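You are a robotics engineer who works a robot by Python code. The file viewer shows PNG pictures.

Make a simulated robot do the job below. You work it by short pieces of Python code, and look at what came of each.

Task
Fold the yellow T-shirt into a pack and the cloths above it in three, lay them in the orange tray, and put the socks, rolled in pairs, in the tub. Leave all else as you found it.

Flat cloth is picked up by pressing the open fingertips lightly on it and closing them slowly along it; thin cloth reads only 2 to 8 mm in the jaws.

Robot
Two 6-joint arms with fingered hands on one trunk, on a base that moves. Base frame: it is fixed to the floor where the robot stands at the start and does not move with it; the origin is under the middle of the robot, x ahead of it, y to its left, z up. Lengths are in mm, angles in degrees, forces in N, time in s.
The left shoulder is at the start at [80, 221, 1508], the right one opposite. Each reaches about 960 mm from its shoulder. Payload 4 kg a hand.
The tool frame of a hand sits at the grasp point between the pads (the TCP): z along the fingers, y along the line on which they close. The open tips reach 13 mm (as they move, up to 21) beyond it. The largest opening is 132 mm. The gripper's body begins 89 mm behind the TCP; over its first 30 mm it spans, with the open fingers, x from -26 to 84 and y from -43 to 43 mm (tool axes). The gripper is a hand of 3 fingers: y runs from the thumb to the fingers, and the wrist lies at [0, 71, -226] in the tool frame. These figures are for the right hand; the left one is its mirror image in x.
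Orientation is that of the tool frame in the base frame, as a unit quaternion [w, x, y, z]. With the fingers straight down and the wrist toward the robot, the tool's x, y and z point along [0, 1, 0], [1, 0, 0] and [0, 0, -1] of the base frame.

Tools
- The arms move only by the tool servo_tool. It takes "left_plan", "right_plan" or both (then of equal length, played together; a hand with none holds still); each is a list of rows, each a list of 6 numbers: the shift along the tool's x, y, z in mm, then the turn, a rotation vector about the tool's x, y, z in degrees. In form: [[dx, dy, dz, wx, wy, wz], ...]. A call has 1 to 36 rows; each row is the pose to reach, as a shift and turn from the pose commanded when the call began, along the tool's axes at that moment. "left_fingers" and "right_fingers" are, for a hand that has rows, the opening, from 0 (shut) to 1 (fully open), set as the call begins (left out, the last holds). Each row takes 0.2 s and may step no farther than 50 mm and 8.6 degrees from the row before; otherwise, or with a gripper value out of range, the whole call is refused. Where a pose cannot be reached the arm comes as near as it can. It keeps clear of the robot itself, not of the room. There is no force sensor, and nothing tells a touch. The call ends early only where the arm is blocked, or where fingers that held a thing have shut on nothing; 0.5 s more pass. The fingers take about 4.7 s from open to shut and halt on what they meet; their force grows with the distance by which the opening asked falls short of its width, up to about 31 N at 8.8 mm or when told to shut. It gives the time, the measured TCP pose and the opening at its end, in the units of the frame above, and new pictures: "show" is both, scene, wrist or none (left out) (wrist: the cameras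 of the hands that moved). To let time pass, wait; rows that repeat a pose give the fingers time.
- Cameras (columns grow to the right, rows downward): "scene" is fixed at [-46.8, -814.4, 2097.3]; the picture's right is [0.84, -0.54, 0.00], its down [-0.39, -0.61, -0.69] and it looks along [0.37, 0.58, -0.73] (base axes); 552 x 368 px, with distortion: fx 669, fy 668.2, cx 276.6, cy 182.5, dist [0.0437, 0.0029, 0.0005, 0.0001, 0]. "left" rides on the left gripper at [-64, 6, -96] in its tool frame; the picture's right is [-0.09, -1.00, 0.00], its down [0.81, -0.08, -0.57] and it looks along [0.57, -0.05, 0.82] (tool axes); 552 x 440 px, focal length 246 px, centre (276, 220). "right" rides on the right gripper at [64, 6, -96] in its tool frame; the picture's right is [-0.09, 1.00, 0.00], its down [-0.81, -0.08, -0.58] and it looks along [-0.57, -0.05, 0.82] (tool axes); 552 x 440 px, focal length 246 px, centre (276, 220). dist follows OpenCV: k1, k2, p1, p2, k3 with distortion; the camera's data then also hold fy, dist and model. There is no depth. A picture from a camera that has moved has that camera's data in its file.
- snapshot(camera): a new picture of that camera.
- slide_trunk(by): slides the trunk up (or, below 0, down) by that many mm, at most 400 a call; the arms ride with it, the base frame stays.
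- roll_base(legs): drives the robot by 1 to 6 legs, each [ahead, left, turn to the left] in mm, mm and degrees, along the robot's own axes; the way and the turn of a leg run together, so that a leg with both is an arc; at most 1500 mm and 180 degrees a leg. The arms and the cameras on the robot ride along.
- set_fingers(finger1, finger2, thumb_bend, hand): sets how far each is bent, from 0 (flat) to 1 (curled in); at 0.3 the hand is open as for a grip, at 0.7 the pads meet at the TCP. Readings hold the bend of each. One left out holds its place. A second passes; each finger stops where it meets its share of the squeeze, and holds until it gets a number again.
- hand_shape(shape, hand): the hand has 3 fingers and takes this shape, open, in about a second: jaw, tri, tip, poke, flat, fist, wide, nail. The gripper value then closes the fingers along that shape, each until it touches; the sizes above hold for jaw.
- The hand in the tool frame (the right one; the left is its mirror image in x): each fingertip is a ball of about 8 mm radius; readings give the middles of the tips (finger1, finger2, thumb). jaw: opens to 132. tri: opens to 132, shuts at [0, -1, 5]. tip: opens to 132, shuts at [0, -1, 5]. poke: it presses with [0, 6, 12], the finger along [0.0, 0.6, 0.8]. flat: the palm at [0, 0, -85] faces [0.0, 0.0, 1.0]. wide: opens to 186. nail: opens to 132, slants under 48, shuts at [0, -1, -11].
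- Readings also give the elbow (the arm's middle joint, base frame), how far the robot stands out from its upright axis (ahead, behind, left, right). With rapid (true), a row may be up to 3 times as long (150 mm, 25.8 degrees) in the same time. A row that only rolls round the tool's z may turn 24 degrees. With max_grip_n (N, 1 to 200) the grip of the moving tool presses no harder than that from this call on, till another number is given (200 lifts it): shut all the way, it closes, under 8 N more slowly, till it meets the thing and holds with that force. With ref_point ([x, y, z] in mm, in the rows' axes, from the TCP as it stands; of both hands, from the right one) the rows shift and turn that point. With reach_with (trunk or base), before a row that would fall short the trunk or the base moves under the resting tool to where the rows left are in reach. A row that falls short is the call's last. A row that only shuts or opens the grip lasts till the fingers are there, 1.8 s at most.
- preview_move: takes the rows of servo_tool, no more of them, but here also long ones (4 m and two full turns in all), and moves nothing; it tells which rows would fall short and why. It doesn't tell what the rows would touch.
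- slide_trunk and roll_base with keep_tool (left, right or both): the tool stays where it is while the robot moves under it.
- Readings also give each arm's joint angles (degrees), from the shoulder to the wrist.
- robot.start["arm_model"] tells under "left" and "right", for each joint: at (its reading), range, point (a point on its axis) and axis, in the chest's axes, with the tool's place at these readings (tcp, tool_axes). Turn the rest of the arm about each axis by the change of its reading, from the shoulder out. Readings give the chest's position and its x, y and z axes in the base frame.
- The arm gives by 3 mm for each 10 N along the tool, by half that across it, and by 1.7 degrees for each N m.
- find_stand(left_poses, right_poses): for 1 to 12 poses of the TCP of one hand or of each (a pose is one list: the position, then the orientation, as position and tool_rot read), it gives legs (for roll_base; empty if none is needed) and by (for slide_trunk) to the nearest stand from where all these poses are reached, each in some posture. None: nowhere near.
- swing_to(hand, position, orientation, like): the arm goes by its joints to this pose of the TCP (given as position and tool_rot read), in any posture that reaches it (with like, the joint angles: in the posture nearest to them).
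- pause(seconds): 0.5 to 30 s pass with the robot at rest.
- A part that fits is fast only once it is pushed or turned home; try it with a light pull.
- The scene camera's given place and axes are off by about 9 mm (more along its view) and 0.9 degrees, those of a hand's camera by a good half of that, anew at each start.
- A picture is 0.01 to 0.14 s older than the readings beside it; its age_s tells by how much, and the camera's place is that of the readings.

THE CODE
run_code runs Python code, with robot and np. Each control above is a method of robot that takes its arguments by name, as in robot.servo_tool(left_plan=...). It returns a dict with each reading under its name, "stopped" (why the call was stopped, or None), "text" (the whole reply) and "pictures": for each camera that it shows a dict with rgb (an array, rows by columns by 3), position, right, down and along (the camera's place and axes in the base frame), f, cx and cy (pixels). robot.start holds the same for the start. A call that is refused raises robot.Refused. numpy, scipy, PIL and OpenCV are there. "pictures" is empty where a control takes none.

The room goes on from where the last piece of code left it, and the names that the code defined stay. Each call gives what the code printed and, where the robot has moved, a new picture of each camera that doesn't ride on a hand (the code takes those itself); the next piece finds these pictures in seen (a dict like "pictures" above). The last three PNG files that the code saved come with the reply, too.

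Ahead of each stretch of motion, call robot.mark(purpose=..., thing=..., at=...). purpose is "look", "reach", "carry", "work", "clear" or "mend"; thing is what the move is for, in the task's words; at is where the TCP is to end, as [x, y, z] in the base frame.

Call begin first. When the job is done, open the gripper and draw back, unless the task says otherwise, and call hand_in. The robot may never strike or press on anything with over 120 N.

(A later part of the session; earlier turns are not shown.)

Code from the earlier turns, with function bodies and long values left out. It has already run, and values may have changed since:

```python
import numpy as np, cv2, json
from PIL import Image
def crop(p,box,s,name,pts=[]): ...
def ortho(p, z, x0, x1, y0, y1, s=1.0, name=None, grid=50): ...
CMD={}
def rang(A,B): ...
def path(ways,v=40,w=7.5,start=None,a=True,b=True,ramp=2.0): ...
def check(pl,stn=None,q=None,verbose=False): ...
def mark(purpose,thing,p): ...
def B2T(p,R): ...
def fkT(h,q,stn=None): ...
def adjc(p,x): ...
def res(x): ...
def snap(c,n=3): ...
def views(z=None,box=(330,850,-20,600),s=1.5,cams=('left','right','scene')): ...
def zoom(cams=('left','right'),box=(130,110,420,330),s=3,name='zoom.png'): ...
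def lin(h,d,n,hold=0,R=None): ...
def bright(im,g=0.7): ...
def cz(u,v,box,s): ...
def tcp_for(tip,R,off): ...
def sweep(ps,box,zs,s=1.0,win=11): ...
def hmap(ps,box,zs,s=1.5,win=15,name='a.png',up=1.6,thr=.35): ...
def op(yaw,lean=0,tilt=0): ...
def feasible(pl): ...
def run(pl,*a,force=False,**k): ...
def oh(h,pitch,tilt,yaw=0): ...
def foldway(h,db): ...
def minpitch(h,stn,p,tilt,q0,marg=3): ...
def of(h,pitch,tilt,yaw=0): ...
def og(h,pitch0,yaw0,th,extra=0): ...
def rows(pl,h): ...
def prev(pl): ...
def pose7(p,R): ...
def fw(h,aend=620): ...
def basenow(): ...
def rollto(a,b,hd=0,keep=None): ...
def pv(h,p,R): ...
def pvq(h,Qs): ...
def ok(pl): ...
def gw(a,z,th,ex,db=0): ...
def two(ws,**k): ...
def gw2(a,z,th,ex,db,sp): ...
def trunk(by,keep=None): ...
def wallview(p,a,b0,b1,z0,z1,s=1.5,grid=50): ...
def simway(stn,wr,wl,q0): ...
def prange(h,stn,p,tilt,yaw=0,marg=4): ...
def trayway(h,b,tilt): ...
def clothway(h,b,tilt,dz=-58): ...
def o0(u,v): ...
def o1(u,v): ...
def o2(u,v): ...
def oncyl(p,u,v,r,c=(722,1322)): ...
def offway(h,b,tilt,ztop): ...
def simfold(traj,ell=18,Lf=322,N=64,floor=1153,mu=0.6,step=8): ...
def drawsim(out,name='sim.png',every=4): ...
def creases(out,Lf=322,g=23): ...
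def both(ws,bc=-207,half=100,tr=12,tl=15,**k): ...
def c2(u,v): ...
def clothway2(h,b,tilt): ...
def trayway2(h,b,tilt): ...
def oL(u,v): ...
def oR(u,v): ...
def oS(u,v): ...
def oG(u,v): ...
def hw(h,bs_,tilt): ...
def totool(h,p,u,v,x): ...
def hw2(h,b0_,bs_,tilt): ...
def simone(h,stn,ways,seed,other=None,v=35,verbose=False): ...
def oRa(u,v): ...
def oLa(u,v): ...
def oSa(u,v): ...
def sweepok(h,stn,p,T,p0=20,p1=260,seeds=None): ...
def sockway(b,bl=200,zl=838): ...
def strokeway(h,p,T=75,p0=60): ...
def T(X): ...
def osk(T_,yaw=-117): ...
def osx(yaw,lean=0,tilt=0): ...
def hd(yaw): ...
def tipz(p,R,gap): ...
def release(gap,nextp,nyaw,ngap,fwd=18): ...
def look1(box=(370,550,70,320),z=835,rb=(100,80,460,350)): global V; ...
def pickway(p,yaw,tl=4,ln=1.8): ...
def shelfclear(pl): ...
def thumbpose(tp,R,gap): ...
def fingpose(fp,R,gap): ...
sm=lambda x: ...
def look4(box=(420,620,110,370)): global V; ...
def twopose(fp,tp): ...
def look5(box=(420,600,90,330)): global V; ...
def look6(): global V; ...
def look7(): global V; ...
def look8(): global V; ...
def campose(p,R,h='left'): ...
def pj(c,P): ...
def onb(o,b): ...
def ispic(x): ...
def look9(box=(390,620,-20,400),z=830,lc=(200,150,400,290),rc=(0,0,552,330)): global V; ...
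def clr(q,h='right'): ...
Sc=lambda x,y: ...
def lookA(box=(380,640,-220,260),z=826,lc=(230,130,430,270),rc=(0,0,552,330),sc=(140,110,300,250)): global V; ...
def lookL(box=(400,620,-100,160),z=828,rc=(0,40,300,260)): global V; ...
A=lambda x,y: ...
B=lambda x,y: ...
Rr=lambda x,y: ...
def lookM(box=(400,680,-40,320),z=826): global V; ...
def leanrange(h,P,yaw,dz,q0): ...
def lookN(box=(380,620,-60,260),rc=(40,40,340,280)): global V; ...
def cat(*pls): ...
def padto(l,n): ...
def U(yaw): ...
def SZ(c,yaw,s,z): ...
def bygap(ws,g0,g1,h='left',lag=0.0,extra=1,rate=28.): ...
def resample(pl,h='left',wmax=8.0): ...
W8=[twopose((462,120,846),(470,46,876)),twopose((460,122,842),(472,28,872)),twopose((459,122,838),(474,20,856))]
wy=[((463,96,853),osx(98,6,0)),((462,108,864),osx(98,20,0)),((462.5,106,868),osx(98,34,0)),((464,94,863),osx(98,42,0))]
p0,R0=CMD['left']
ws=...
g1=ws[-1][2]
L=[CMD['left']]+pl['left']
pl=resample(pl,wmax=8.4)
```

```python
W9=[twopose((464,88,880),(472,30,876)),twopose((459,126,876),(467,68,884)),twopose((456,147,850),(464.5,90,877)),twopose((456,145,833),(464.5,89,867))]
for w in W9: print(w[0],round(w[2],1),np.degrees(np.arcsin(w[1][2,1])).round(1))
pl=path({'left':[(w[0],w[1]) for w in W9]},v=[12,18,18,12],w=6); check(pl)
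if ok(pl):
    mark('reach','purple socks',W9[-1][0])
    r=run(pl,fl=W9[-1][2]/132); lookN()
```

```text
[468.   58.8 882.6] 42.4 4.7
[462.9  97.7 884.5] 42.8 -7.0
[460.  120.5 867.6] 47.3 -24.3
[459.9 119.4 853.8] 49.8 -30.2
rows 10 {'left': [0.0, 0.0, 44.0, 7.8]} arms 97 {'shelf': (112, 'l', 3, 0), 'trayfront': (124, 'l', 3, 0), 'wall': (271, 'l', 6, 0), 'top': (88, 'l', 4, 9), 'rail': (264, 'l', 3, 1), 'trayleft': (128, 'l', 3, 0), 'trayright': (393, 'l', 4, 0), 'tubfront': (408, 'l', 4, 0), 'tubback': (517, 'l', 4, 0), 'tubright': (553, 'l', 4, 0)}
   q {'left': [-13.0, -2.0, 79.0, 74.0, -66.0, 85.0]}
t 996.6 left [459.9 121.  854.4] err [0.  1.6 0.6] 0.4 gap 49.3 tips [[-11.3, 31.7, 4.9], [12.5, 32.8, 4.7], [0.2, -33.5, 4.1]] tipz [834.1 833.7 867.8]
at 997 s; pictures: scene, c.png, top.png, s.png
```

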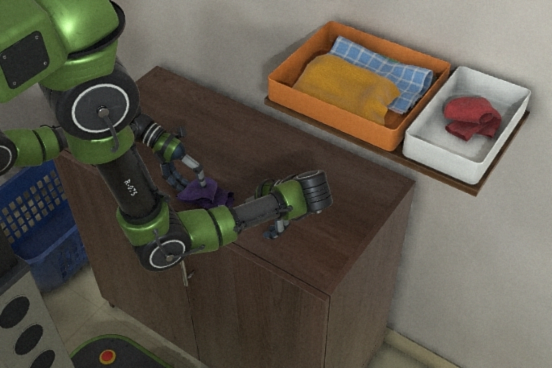

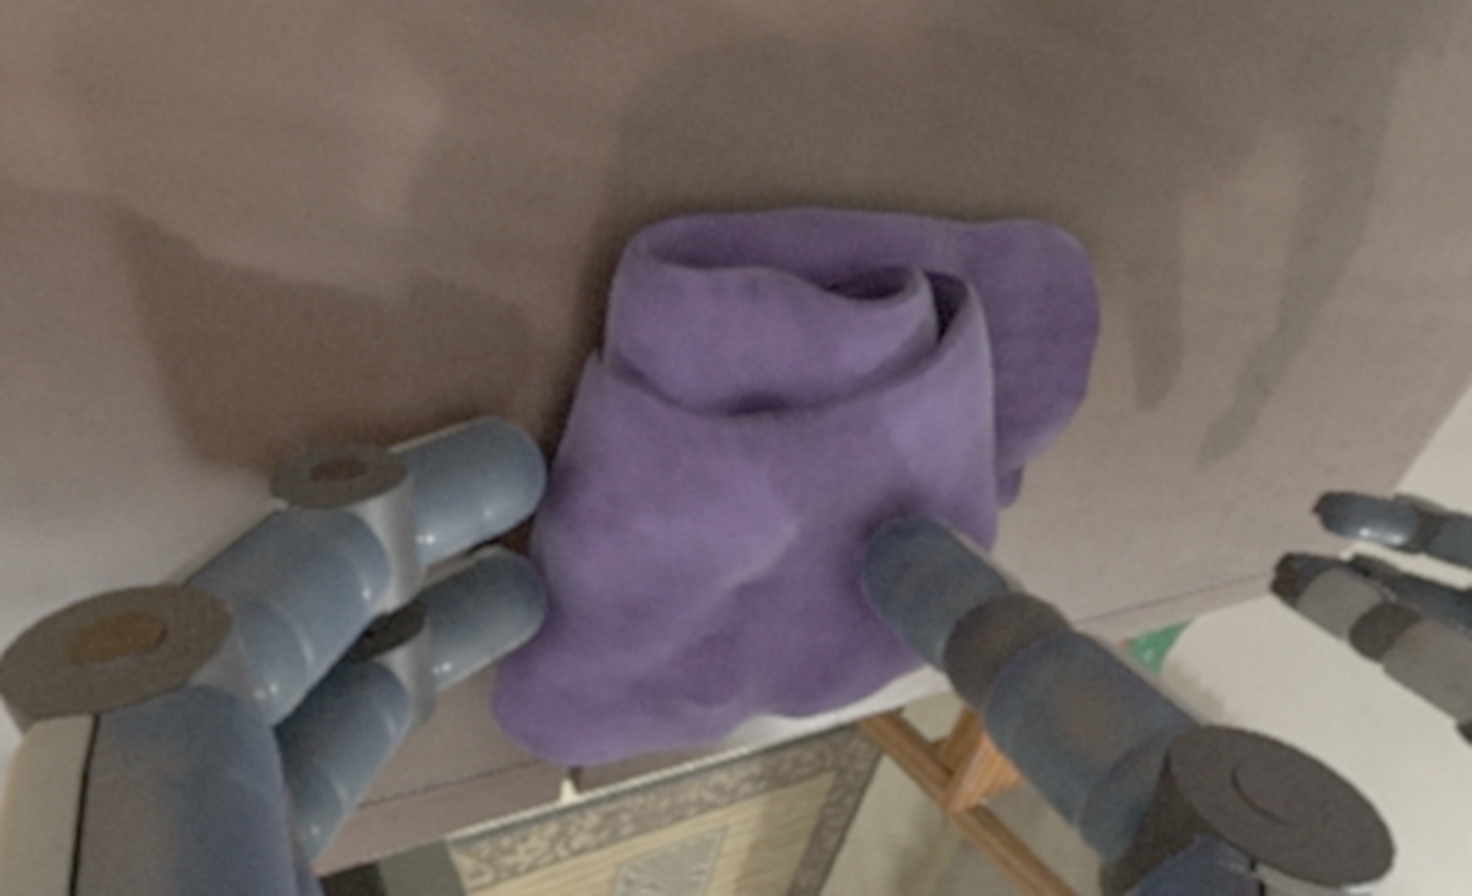

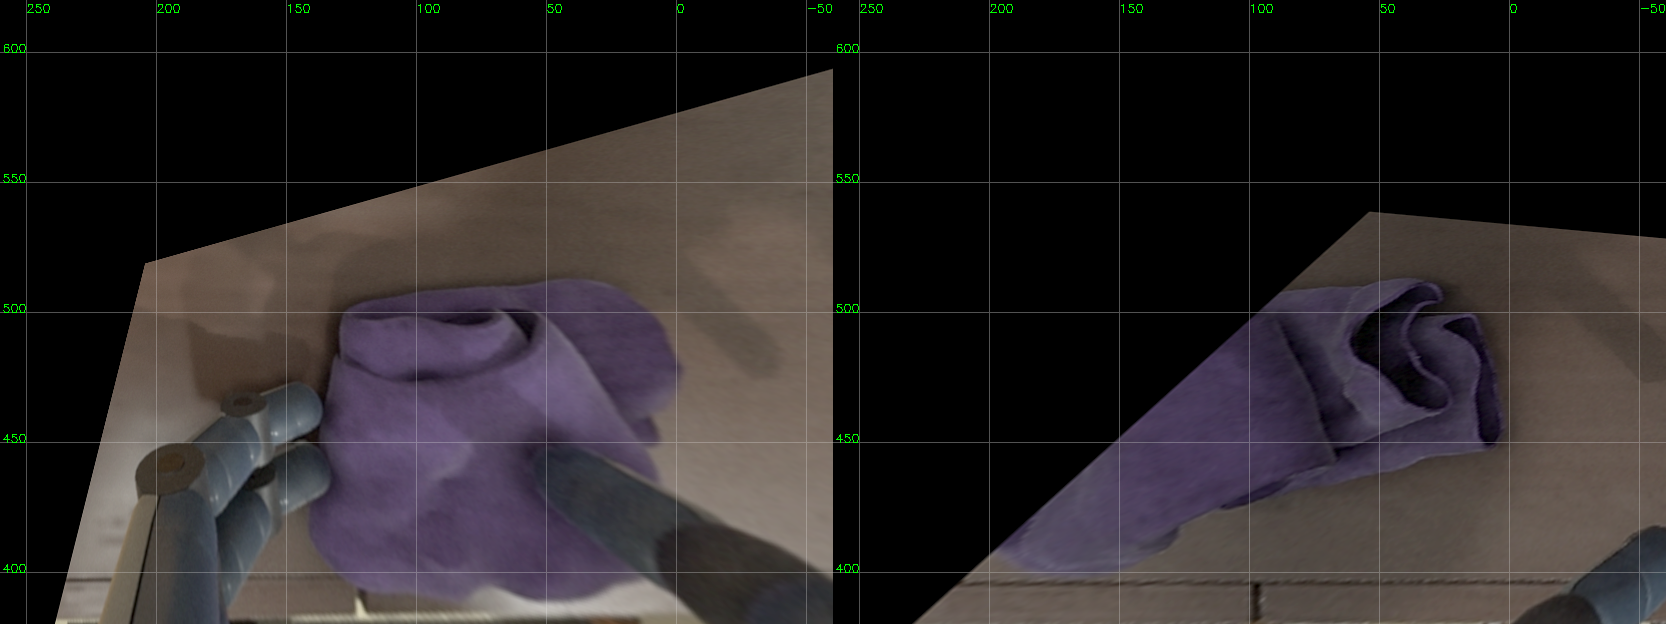

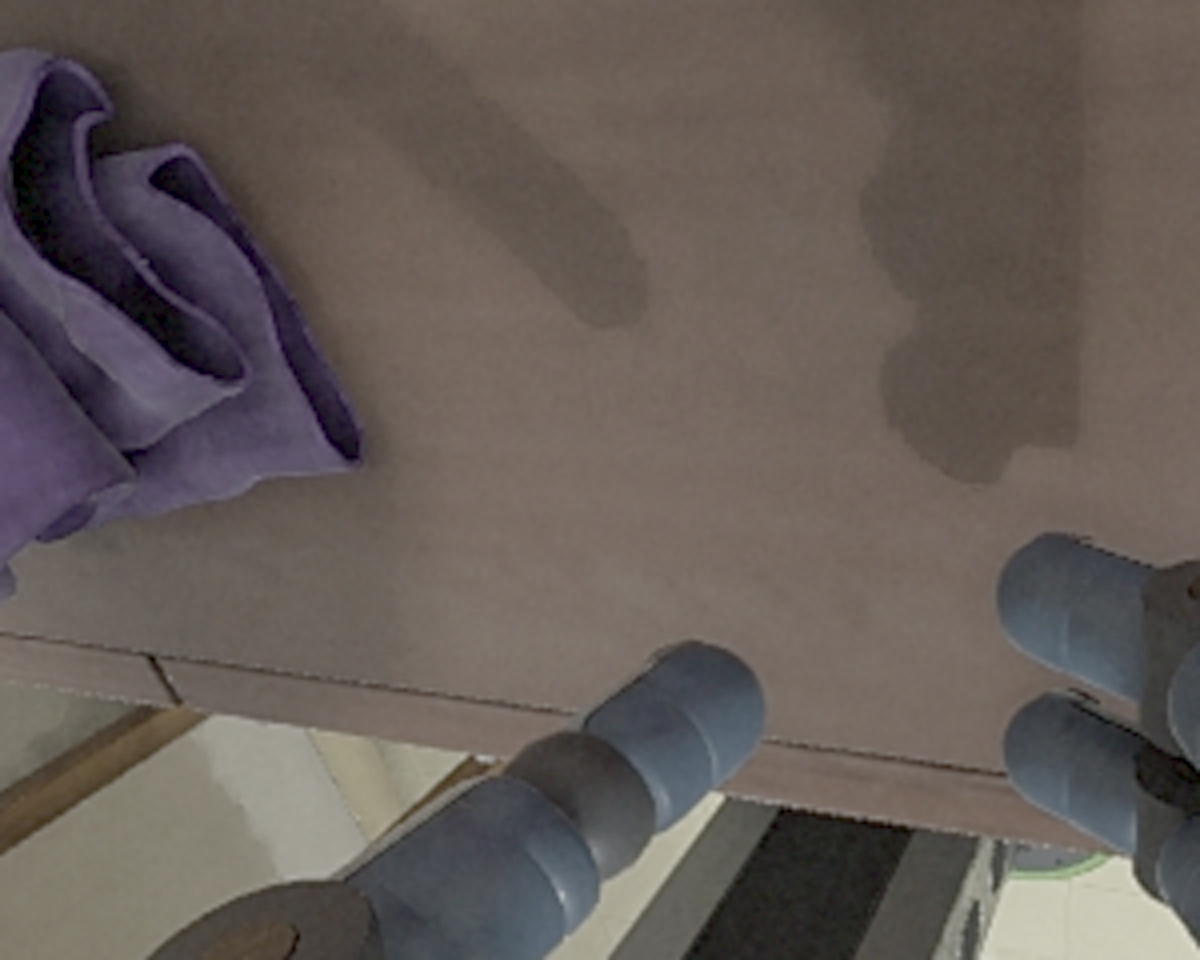

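```python
ws=[(CMD['left'][0],CMD['left'][1],W9[-1][2]),
    twopose((457.5,133,831.5),(464.3,90,856)),
    twopose((459,121,833),(463.5,92,848.5)),
    twopose((459.6,116,835),(463,95,846))]
for w in ws: print(w[0],round(w[2],1),np.degrees(np.arcsin(w[1][2,1])).round(1))
pl=resample(bygap(ws,ws[0][2],ws[-1][2],extra=1)); check(pl)
if ok(pl):
    mark('reach','purple socks',ws[-1][0])
    r=run(pl,fl=0,max_grip_n=20); lookN()
```

```text
[459.9 119.4 853.8] 49.8 -30.2
[460.5 113.8 847.7] 33.7 -28.3
[460.9 108.6 844.8] 16.9 -26.3
[461.  107.5 844.6] 7.6 -25.2
rows 9 {'left': [0.0, 0.0, 49.8, 1.3]} arms 164 {'shelf': (238, 'l', 4, 8), 'trayfront': (261, 'l', 4, 8), 'wall': (288, 'l', 6, 8), 'top': (83, 'l', 4, 5), 'rail': (331, 'l', 3, 7), 'trayleft': (263, 'l', 4, 8), 'trayright': (515, 'l', 4, 7), 'tubfront': (531, 'l', 4, 8), 'tubback': (626, 'l', 4, 7), 'tubright': (676, 'l', 4, 8)}
   q {'left': [-17.0, -1.0, 79.0, 68.0, -62.0, 90.0]}
t 999.1 left [460.7 108.8 845.1] err [-0.3  1.2  0.5] 0.3 gap 0.0 tips [[-11.2, 5.4, 7.9], [12.3, 4.4, 6.8], [-0.2, -14.7, 5.7]] tipz [835.7 837.1 846.3]
at 1000 s; pictures: scene, c.png, top.png, s.png
```

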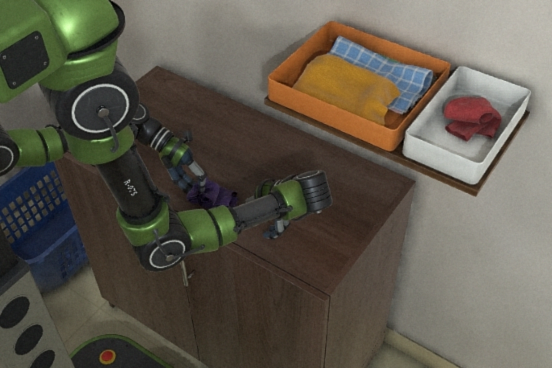

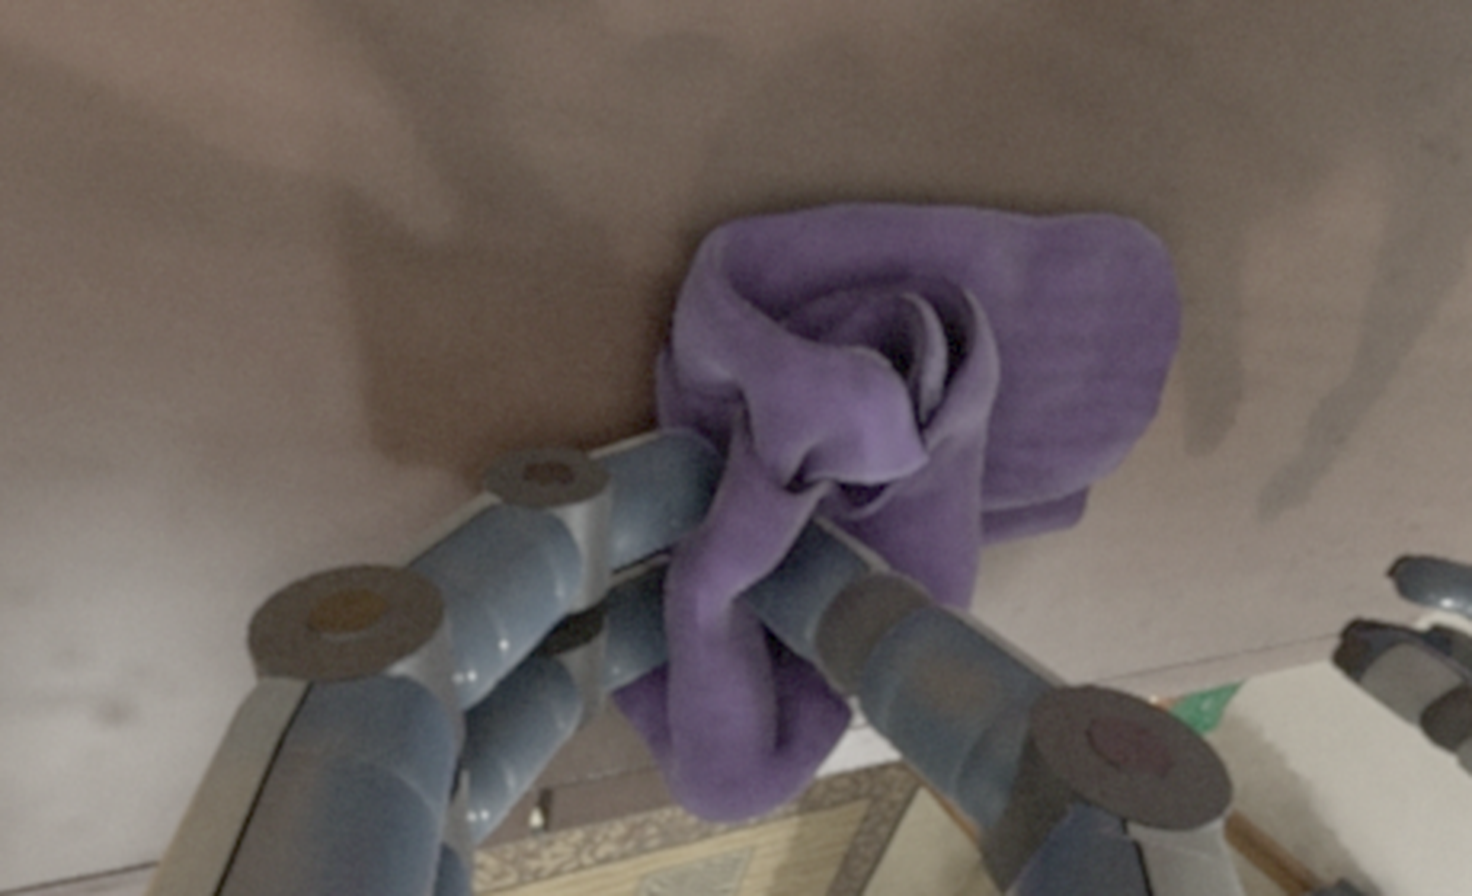

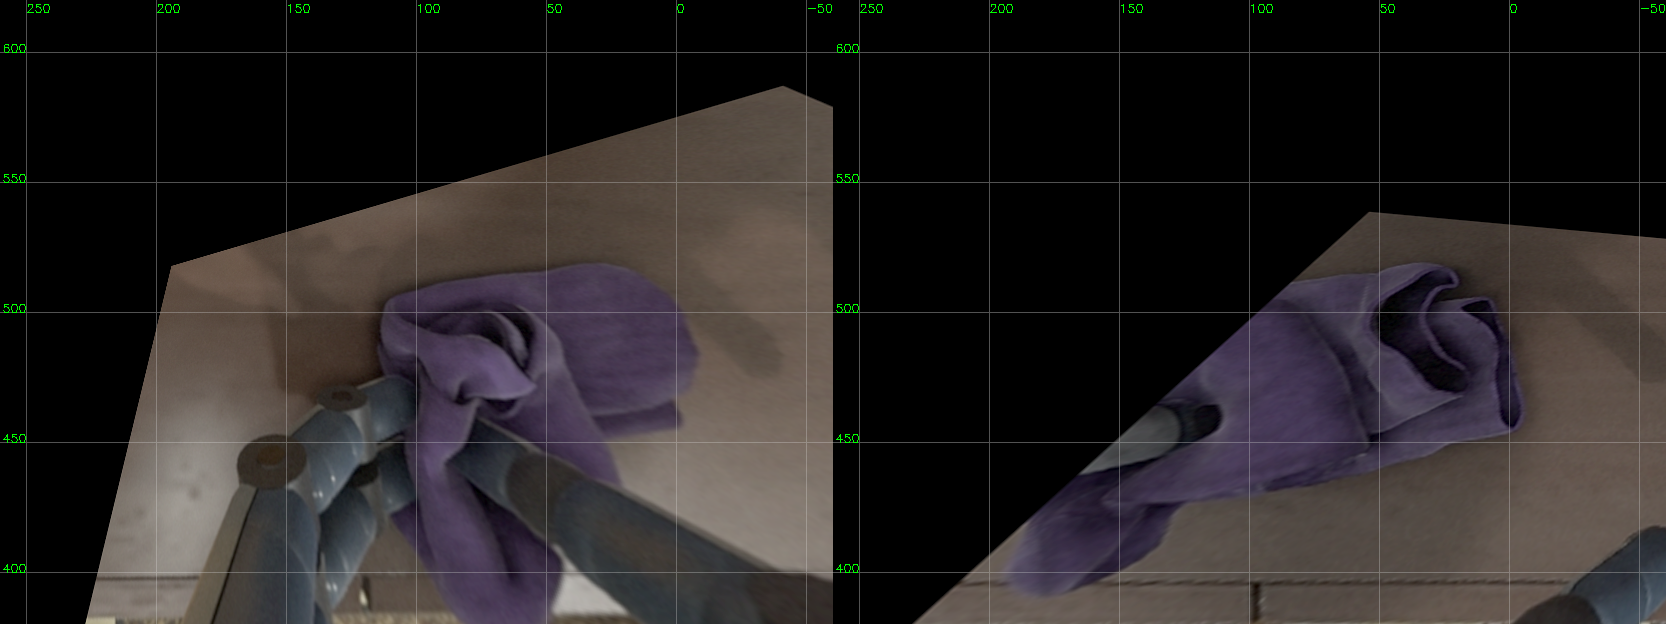

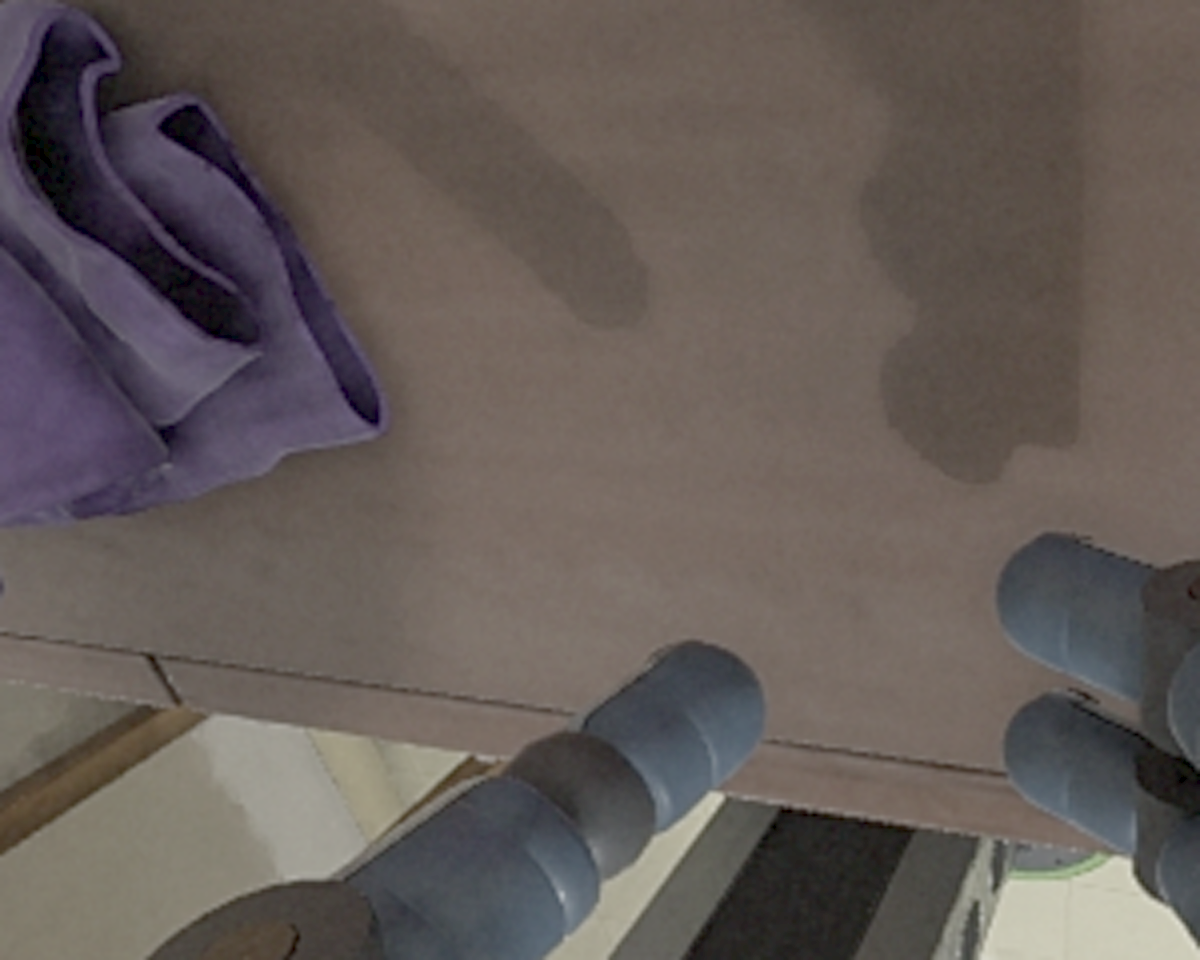

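```python
wy=[((457,140,849),osx(99,-23,0)),((455,170,856),osx(99,-15,0)),((458,160,877),osx(99,4,0)),((465,128,889),osx(99,25,0)),((473,98,878),osx(100,39,0)),((476,85,865),osx(100,43,0))]
pl=path({'left':wy},v=15,w=6); check(pl)
if ok(pl):
    mark('work','purple socks',wy[-1][0])
    r=run(pl); lookN()
```

```text
rows 16 {'left': [0.0, 0.0, 27.9, 11.5]} arms 59 {'shelf': (26, 'l', 3, 15), 'trayfront': (49, 'l', 3, 15), 'wall': (254, 'l', 6, 15), 'top': (84, 'l', 4, 0), 'rail': (241, 'l', 3, 12), 'trayleft': (52, 'l', 3, 15), 'trayright': (293, 'l', 3, 15), 'tubfront': (308, 'l', 3, 15), 'tubback': (436, 'l', 3, 15), 'tubright': (458, 'l', 3, 15)}
   q {'left': [-44.0, 34.0, 40.0, -2.0, -76.0, 144.0]}
t 1005.6 left [476.2  85.3 865.1] err [0.2 0.3 0.1] 0.3 gap 0.0 tips [[-12.2, 7.9, 6.8], [12.3, 6.8, 7.6], [-0.4, -9.7, 3.9]] tipz [865.5 864.1 855.6]
at 1006 s; pictures: scene, c.png, top.png, s.png
```

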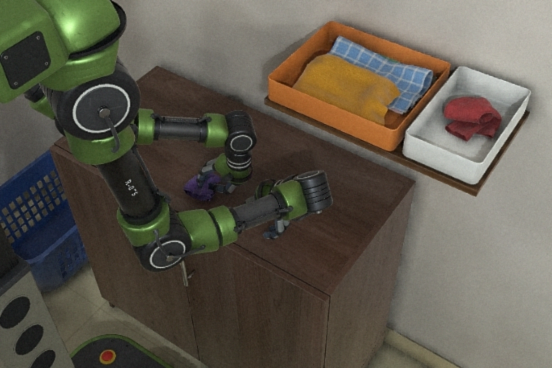

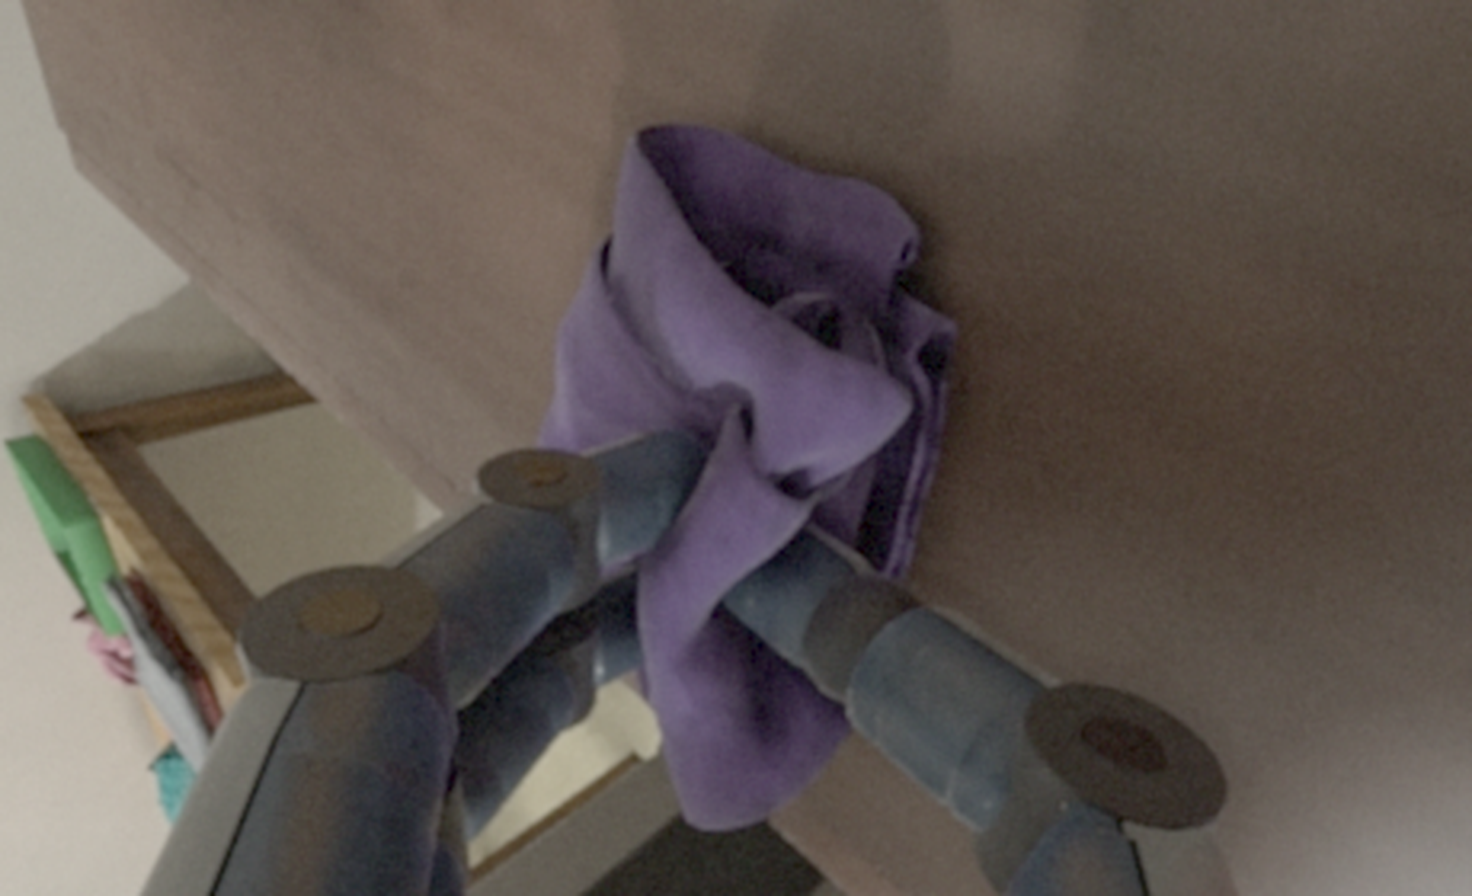

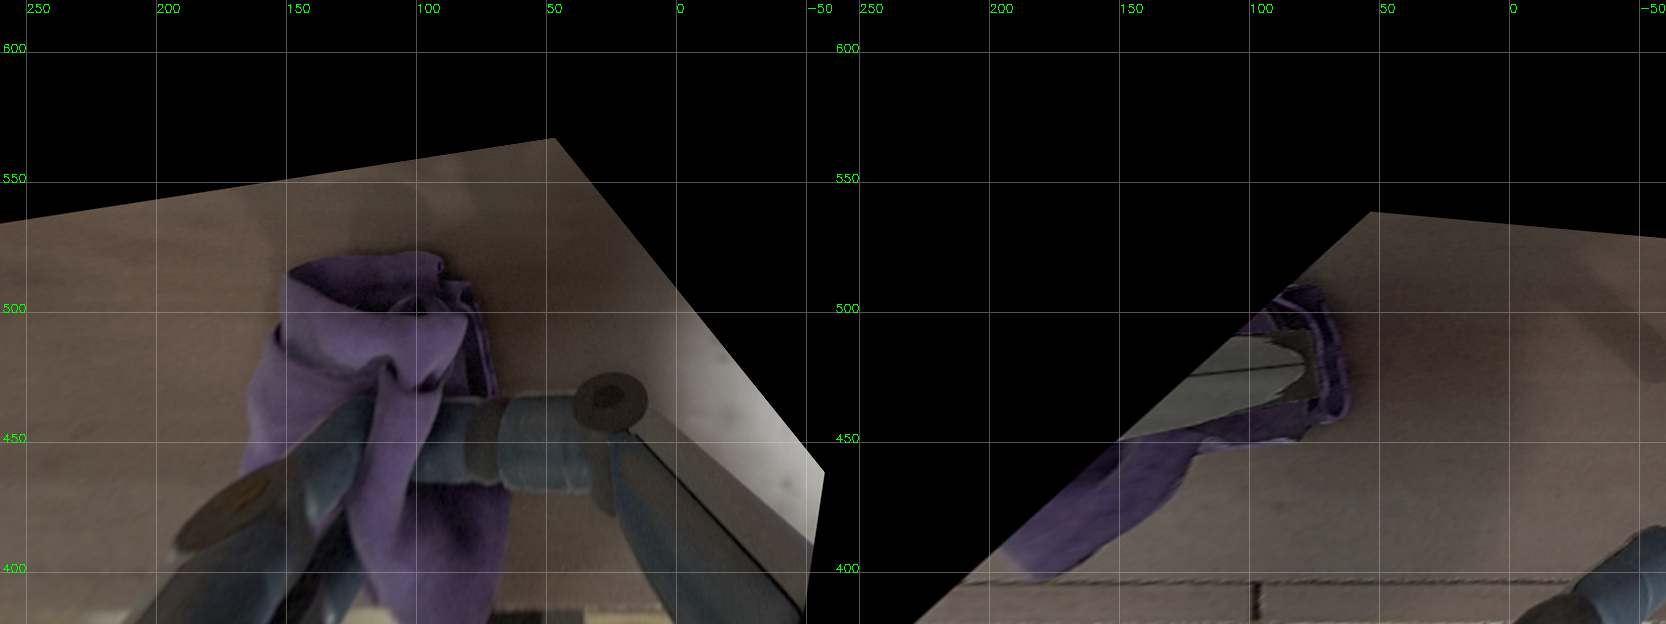

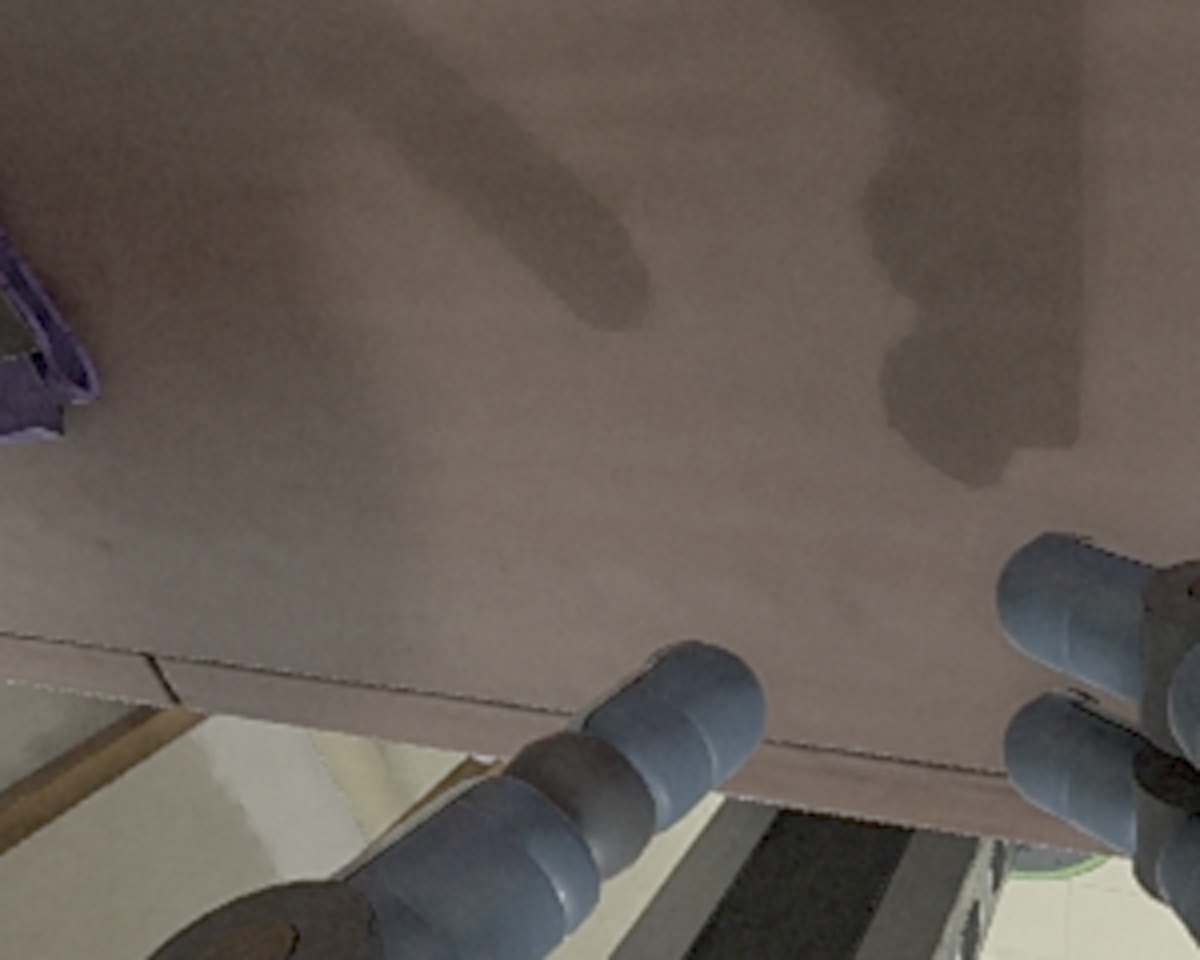

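```python
p0,R0=CMD['left']
ws=[(p0,R0,0.),
    twopose((475,91,866),(479.5,66,854)),
    twopose((476,85,863),(482.5,48,854)),
    twopose((477.5,77,858),(486,28,858))]
for w in ws: print(w[0],round(w[2],1),np.degrees(np.arcsin(w[1][2,1])).round(1))
g1=ws[-1][2]
pl=bygap(ws,0,g1,extra=0)
L=[CMD['left']]+pl['left']; print([round(rang(a[1],b[1]),1) for a,b in zip(L,L[1:])])
pl=resample(pl,wmax=8.4); check(pl)
if ok(pl):
    mark('work','purple socks',ws[-1][0])
    r=run(pl,fl=g1/132); lookN()
```

```text
[476.  85. 865.] 0.0 43.0
[477.6  76.6 864.1] 11.8 27.1
[479.4  65.5 863. ] 22.3 14.7
[481.7  52.6 862.6] 33.4 0.9
[np.float64(7.5), np.float64(7.5), np.float64(6.7), np.float64(6.6), np.float64(6.9), np.float64(6.7)]
rows 6 {'left': [0.0, 0.0, 30.5, 10.1]} arms 75 {'shelf': (37, 'l', 3, 0), 'trayfront': (56, 'l', 3, 0), 'wall': (255, 'l', 6, 0), 'top': (93, 'l', 4, 0), 'rail': (250, 'l', 3, 1), 'trayleft': (60, 'l', 3, 0), 'trayright': (314, 'l', 3, 0), 'tubfront': (329, 'l', 3, 0), 'tubback': (454, 'l', 3, 0), 'tubright': (481, 'l', 3, 0)}
   q {'left': [-33.0, 12.0, 76.0, 31.0, -62.0, 125.0]}
t 1007.3 left [481.7  53.7 863.9] err [-0.1  1.1  1.3] 0.3 gap 34.6 tips [[-12.9, 24.8, 5.8], [13.2, 25.8, 5.3], [0.0, -26.2, 3.7]] tipz [858.5 858.9 859.8]
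at 1007 s; pictures: scene, c.png, top.png, s.png
```

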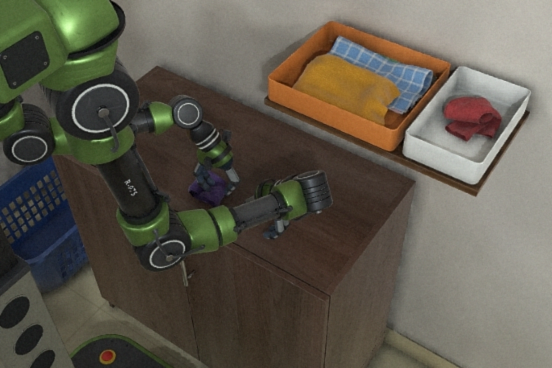

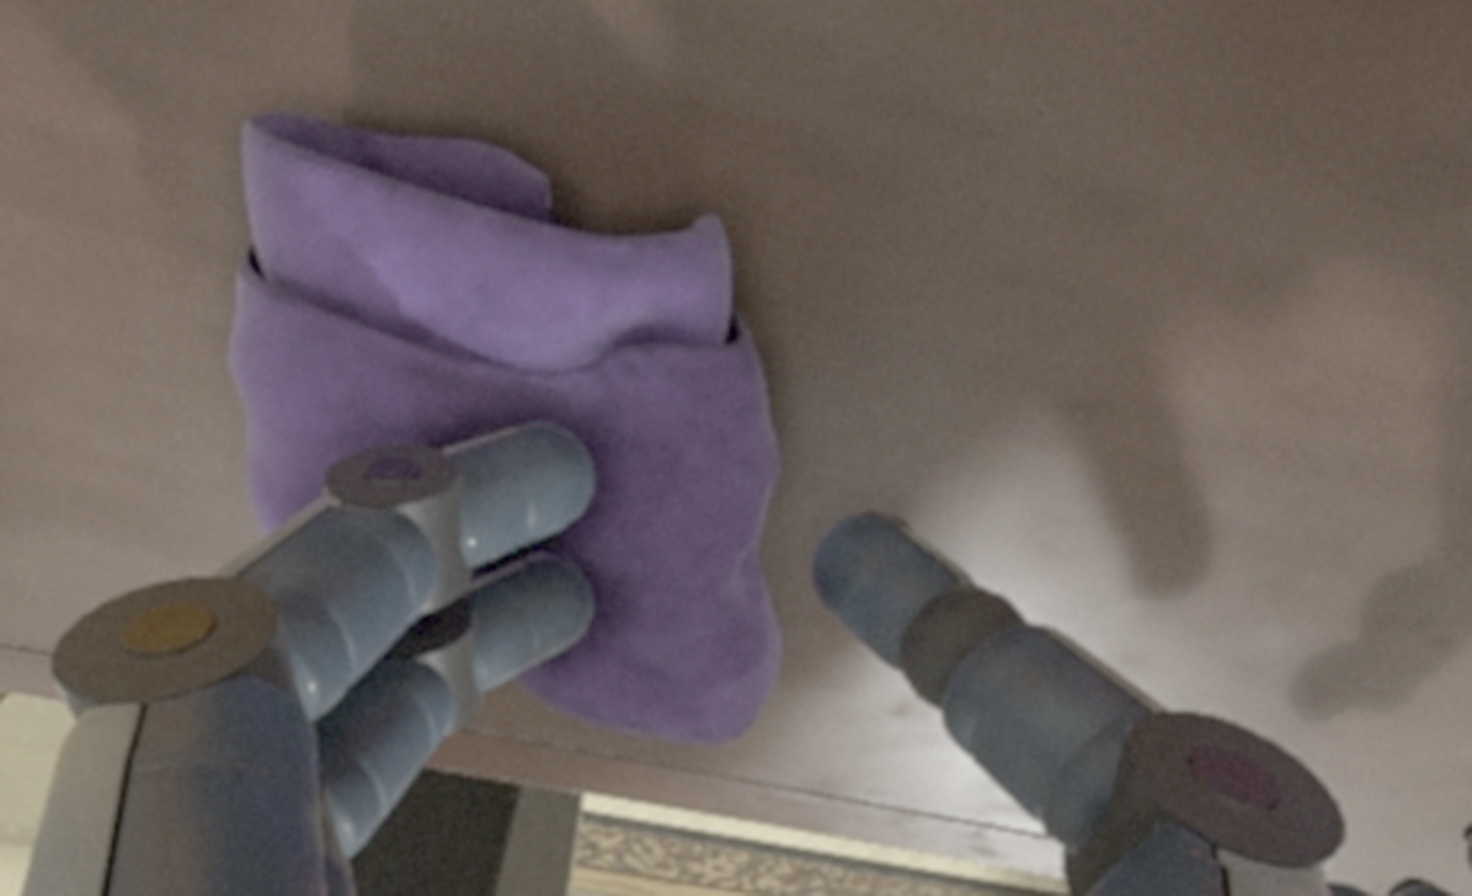

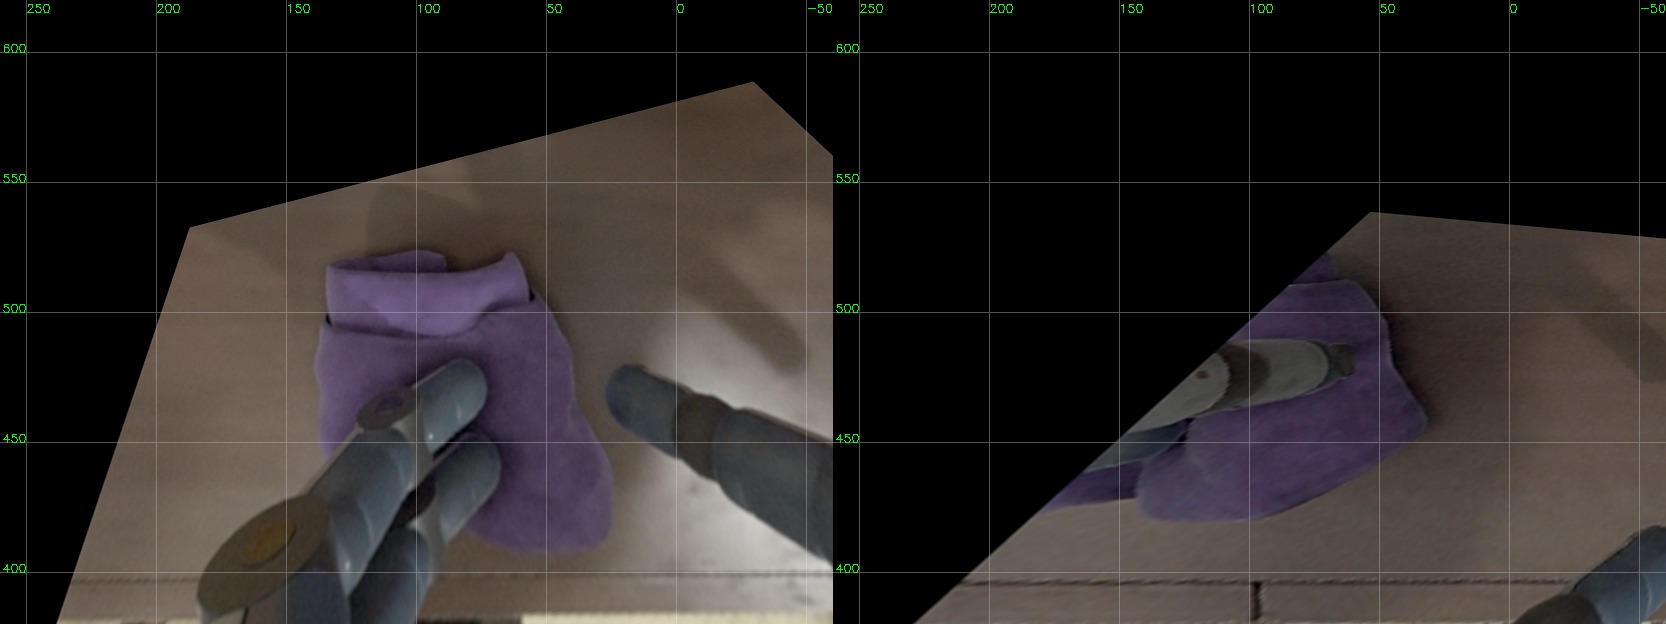

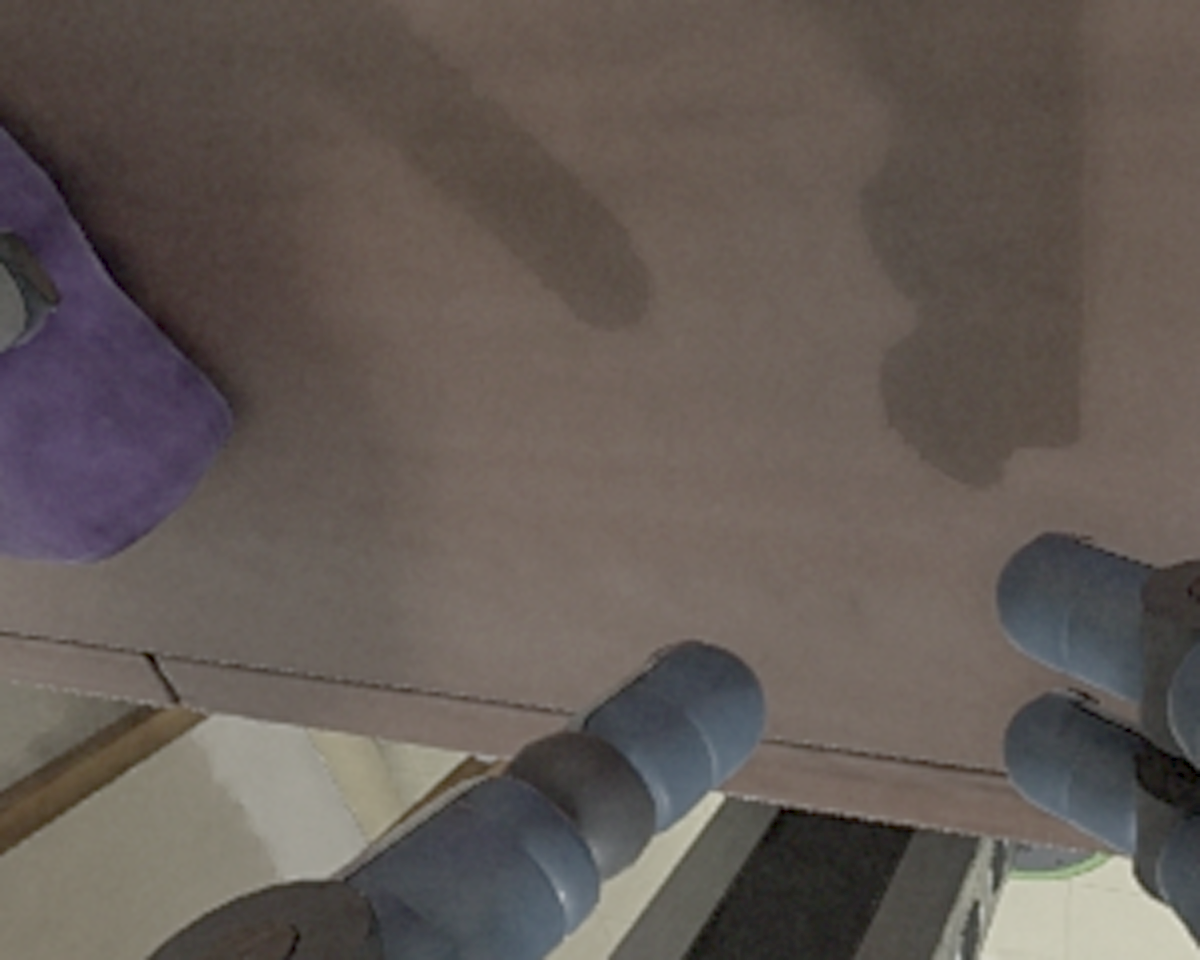

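```python
Sc=snap('scene',8)
Image.fromarray(bright(crop(Sc,(425,70,525,165),10,'s.png'),.7)).save('s.png')
Image.fromarray(bright(ortho(Sc,1168,550,830,-560,-360,4),.7)).save('top.png')
Image.fromarray(bright(crop(Sc,(170,150,260,225),11,'c.png'),.55)).save('c.png')
import os; print([f for f in os.listdir('.') if f.endswith('.png')])
```

```text
['sim14.png', 'left0.png', 't.png', 'a.png', 'top.png', 'c2.png', 'c.png', 's.png', 'scene.png', 'w.png', 'z0.png', 'z1.png', 'right0.png', 'scene0.png', 'sim22.png', 'hands.png', 'zoom.png', 'scene_big.png', 'sim.png', 'b.png']
at 1007 s; pictures: s.png, top.png, c.png
```

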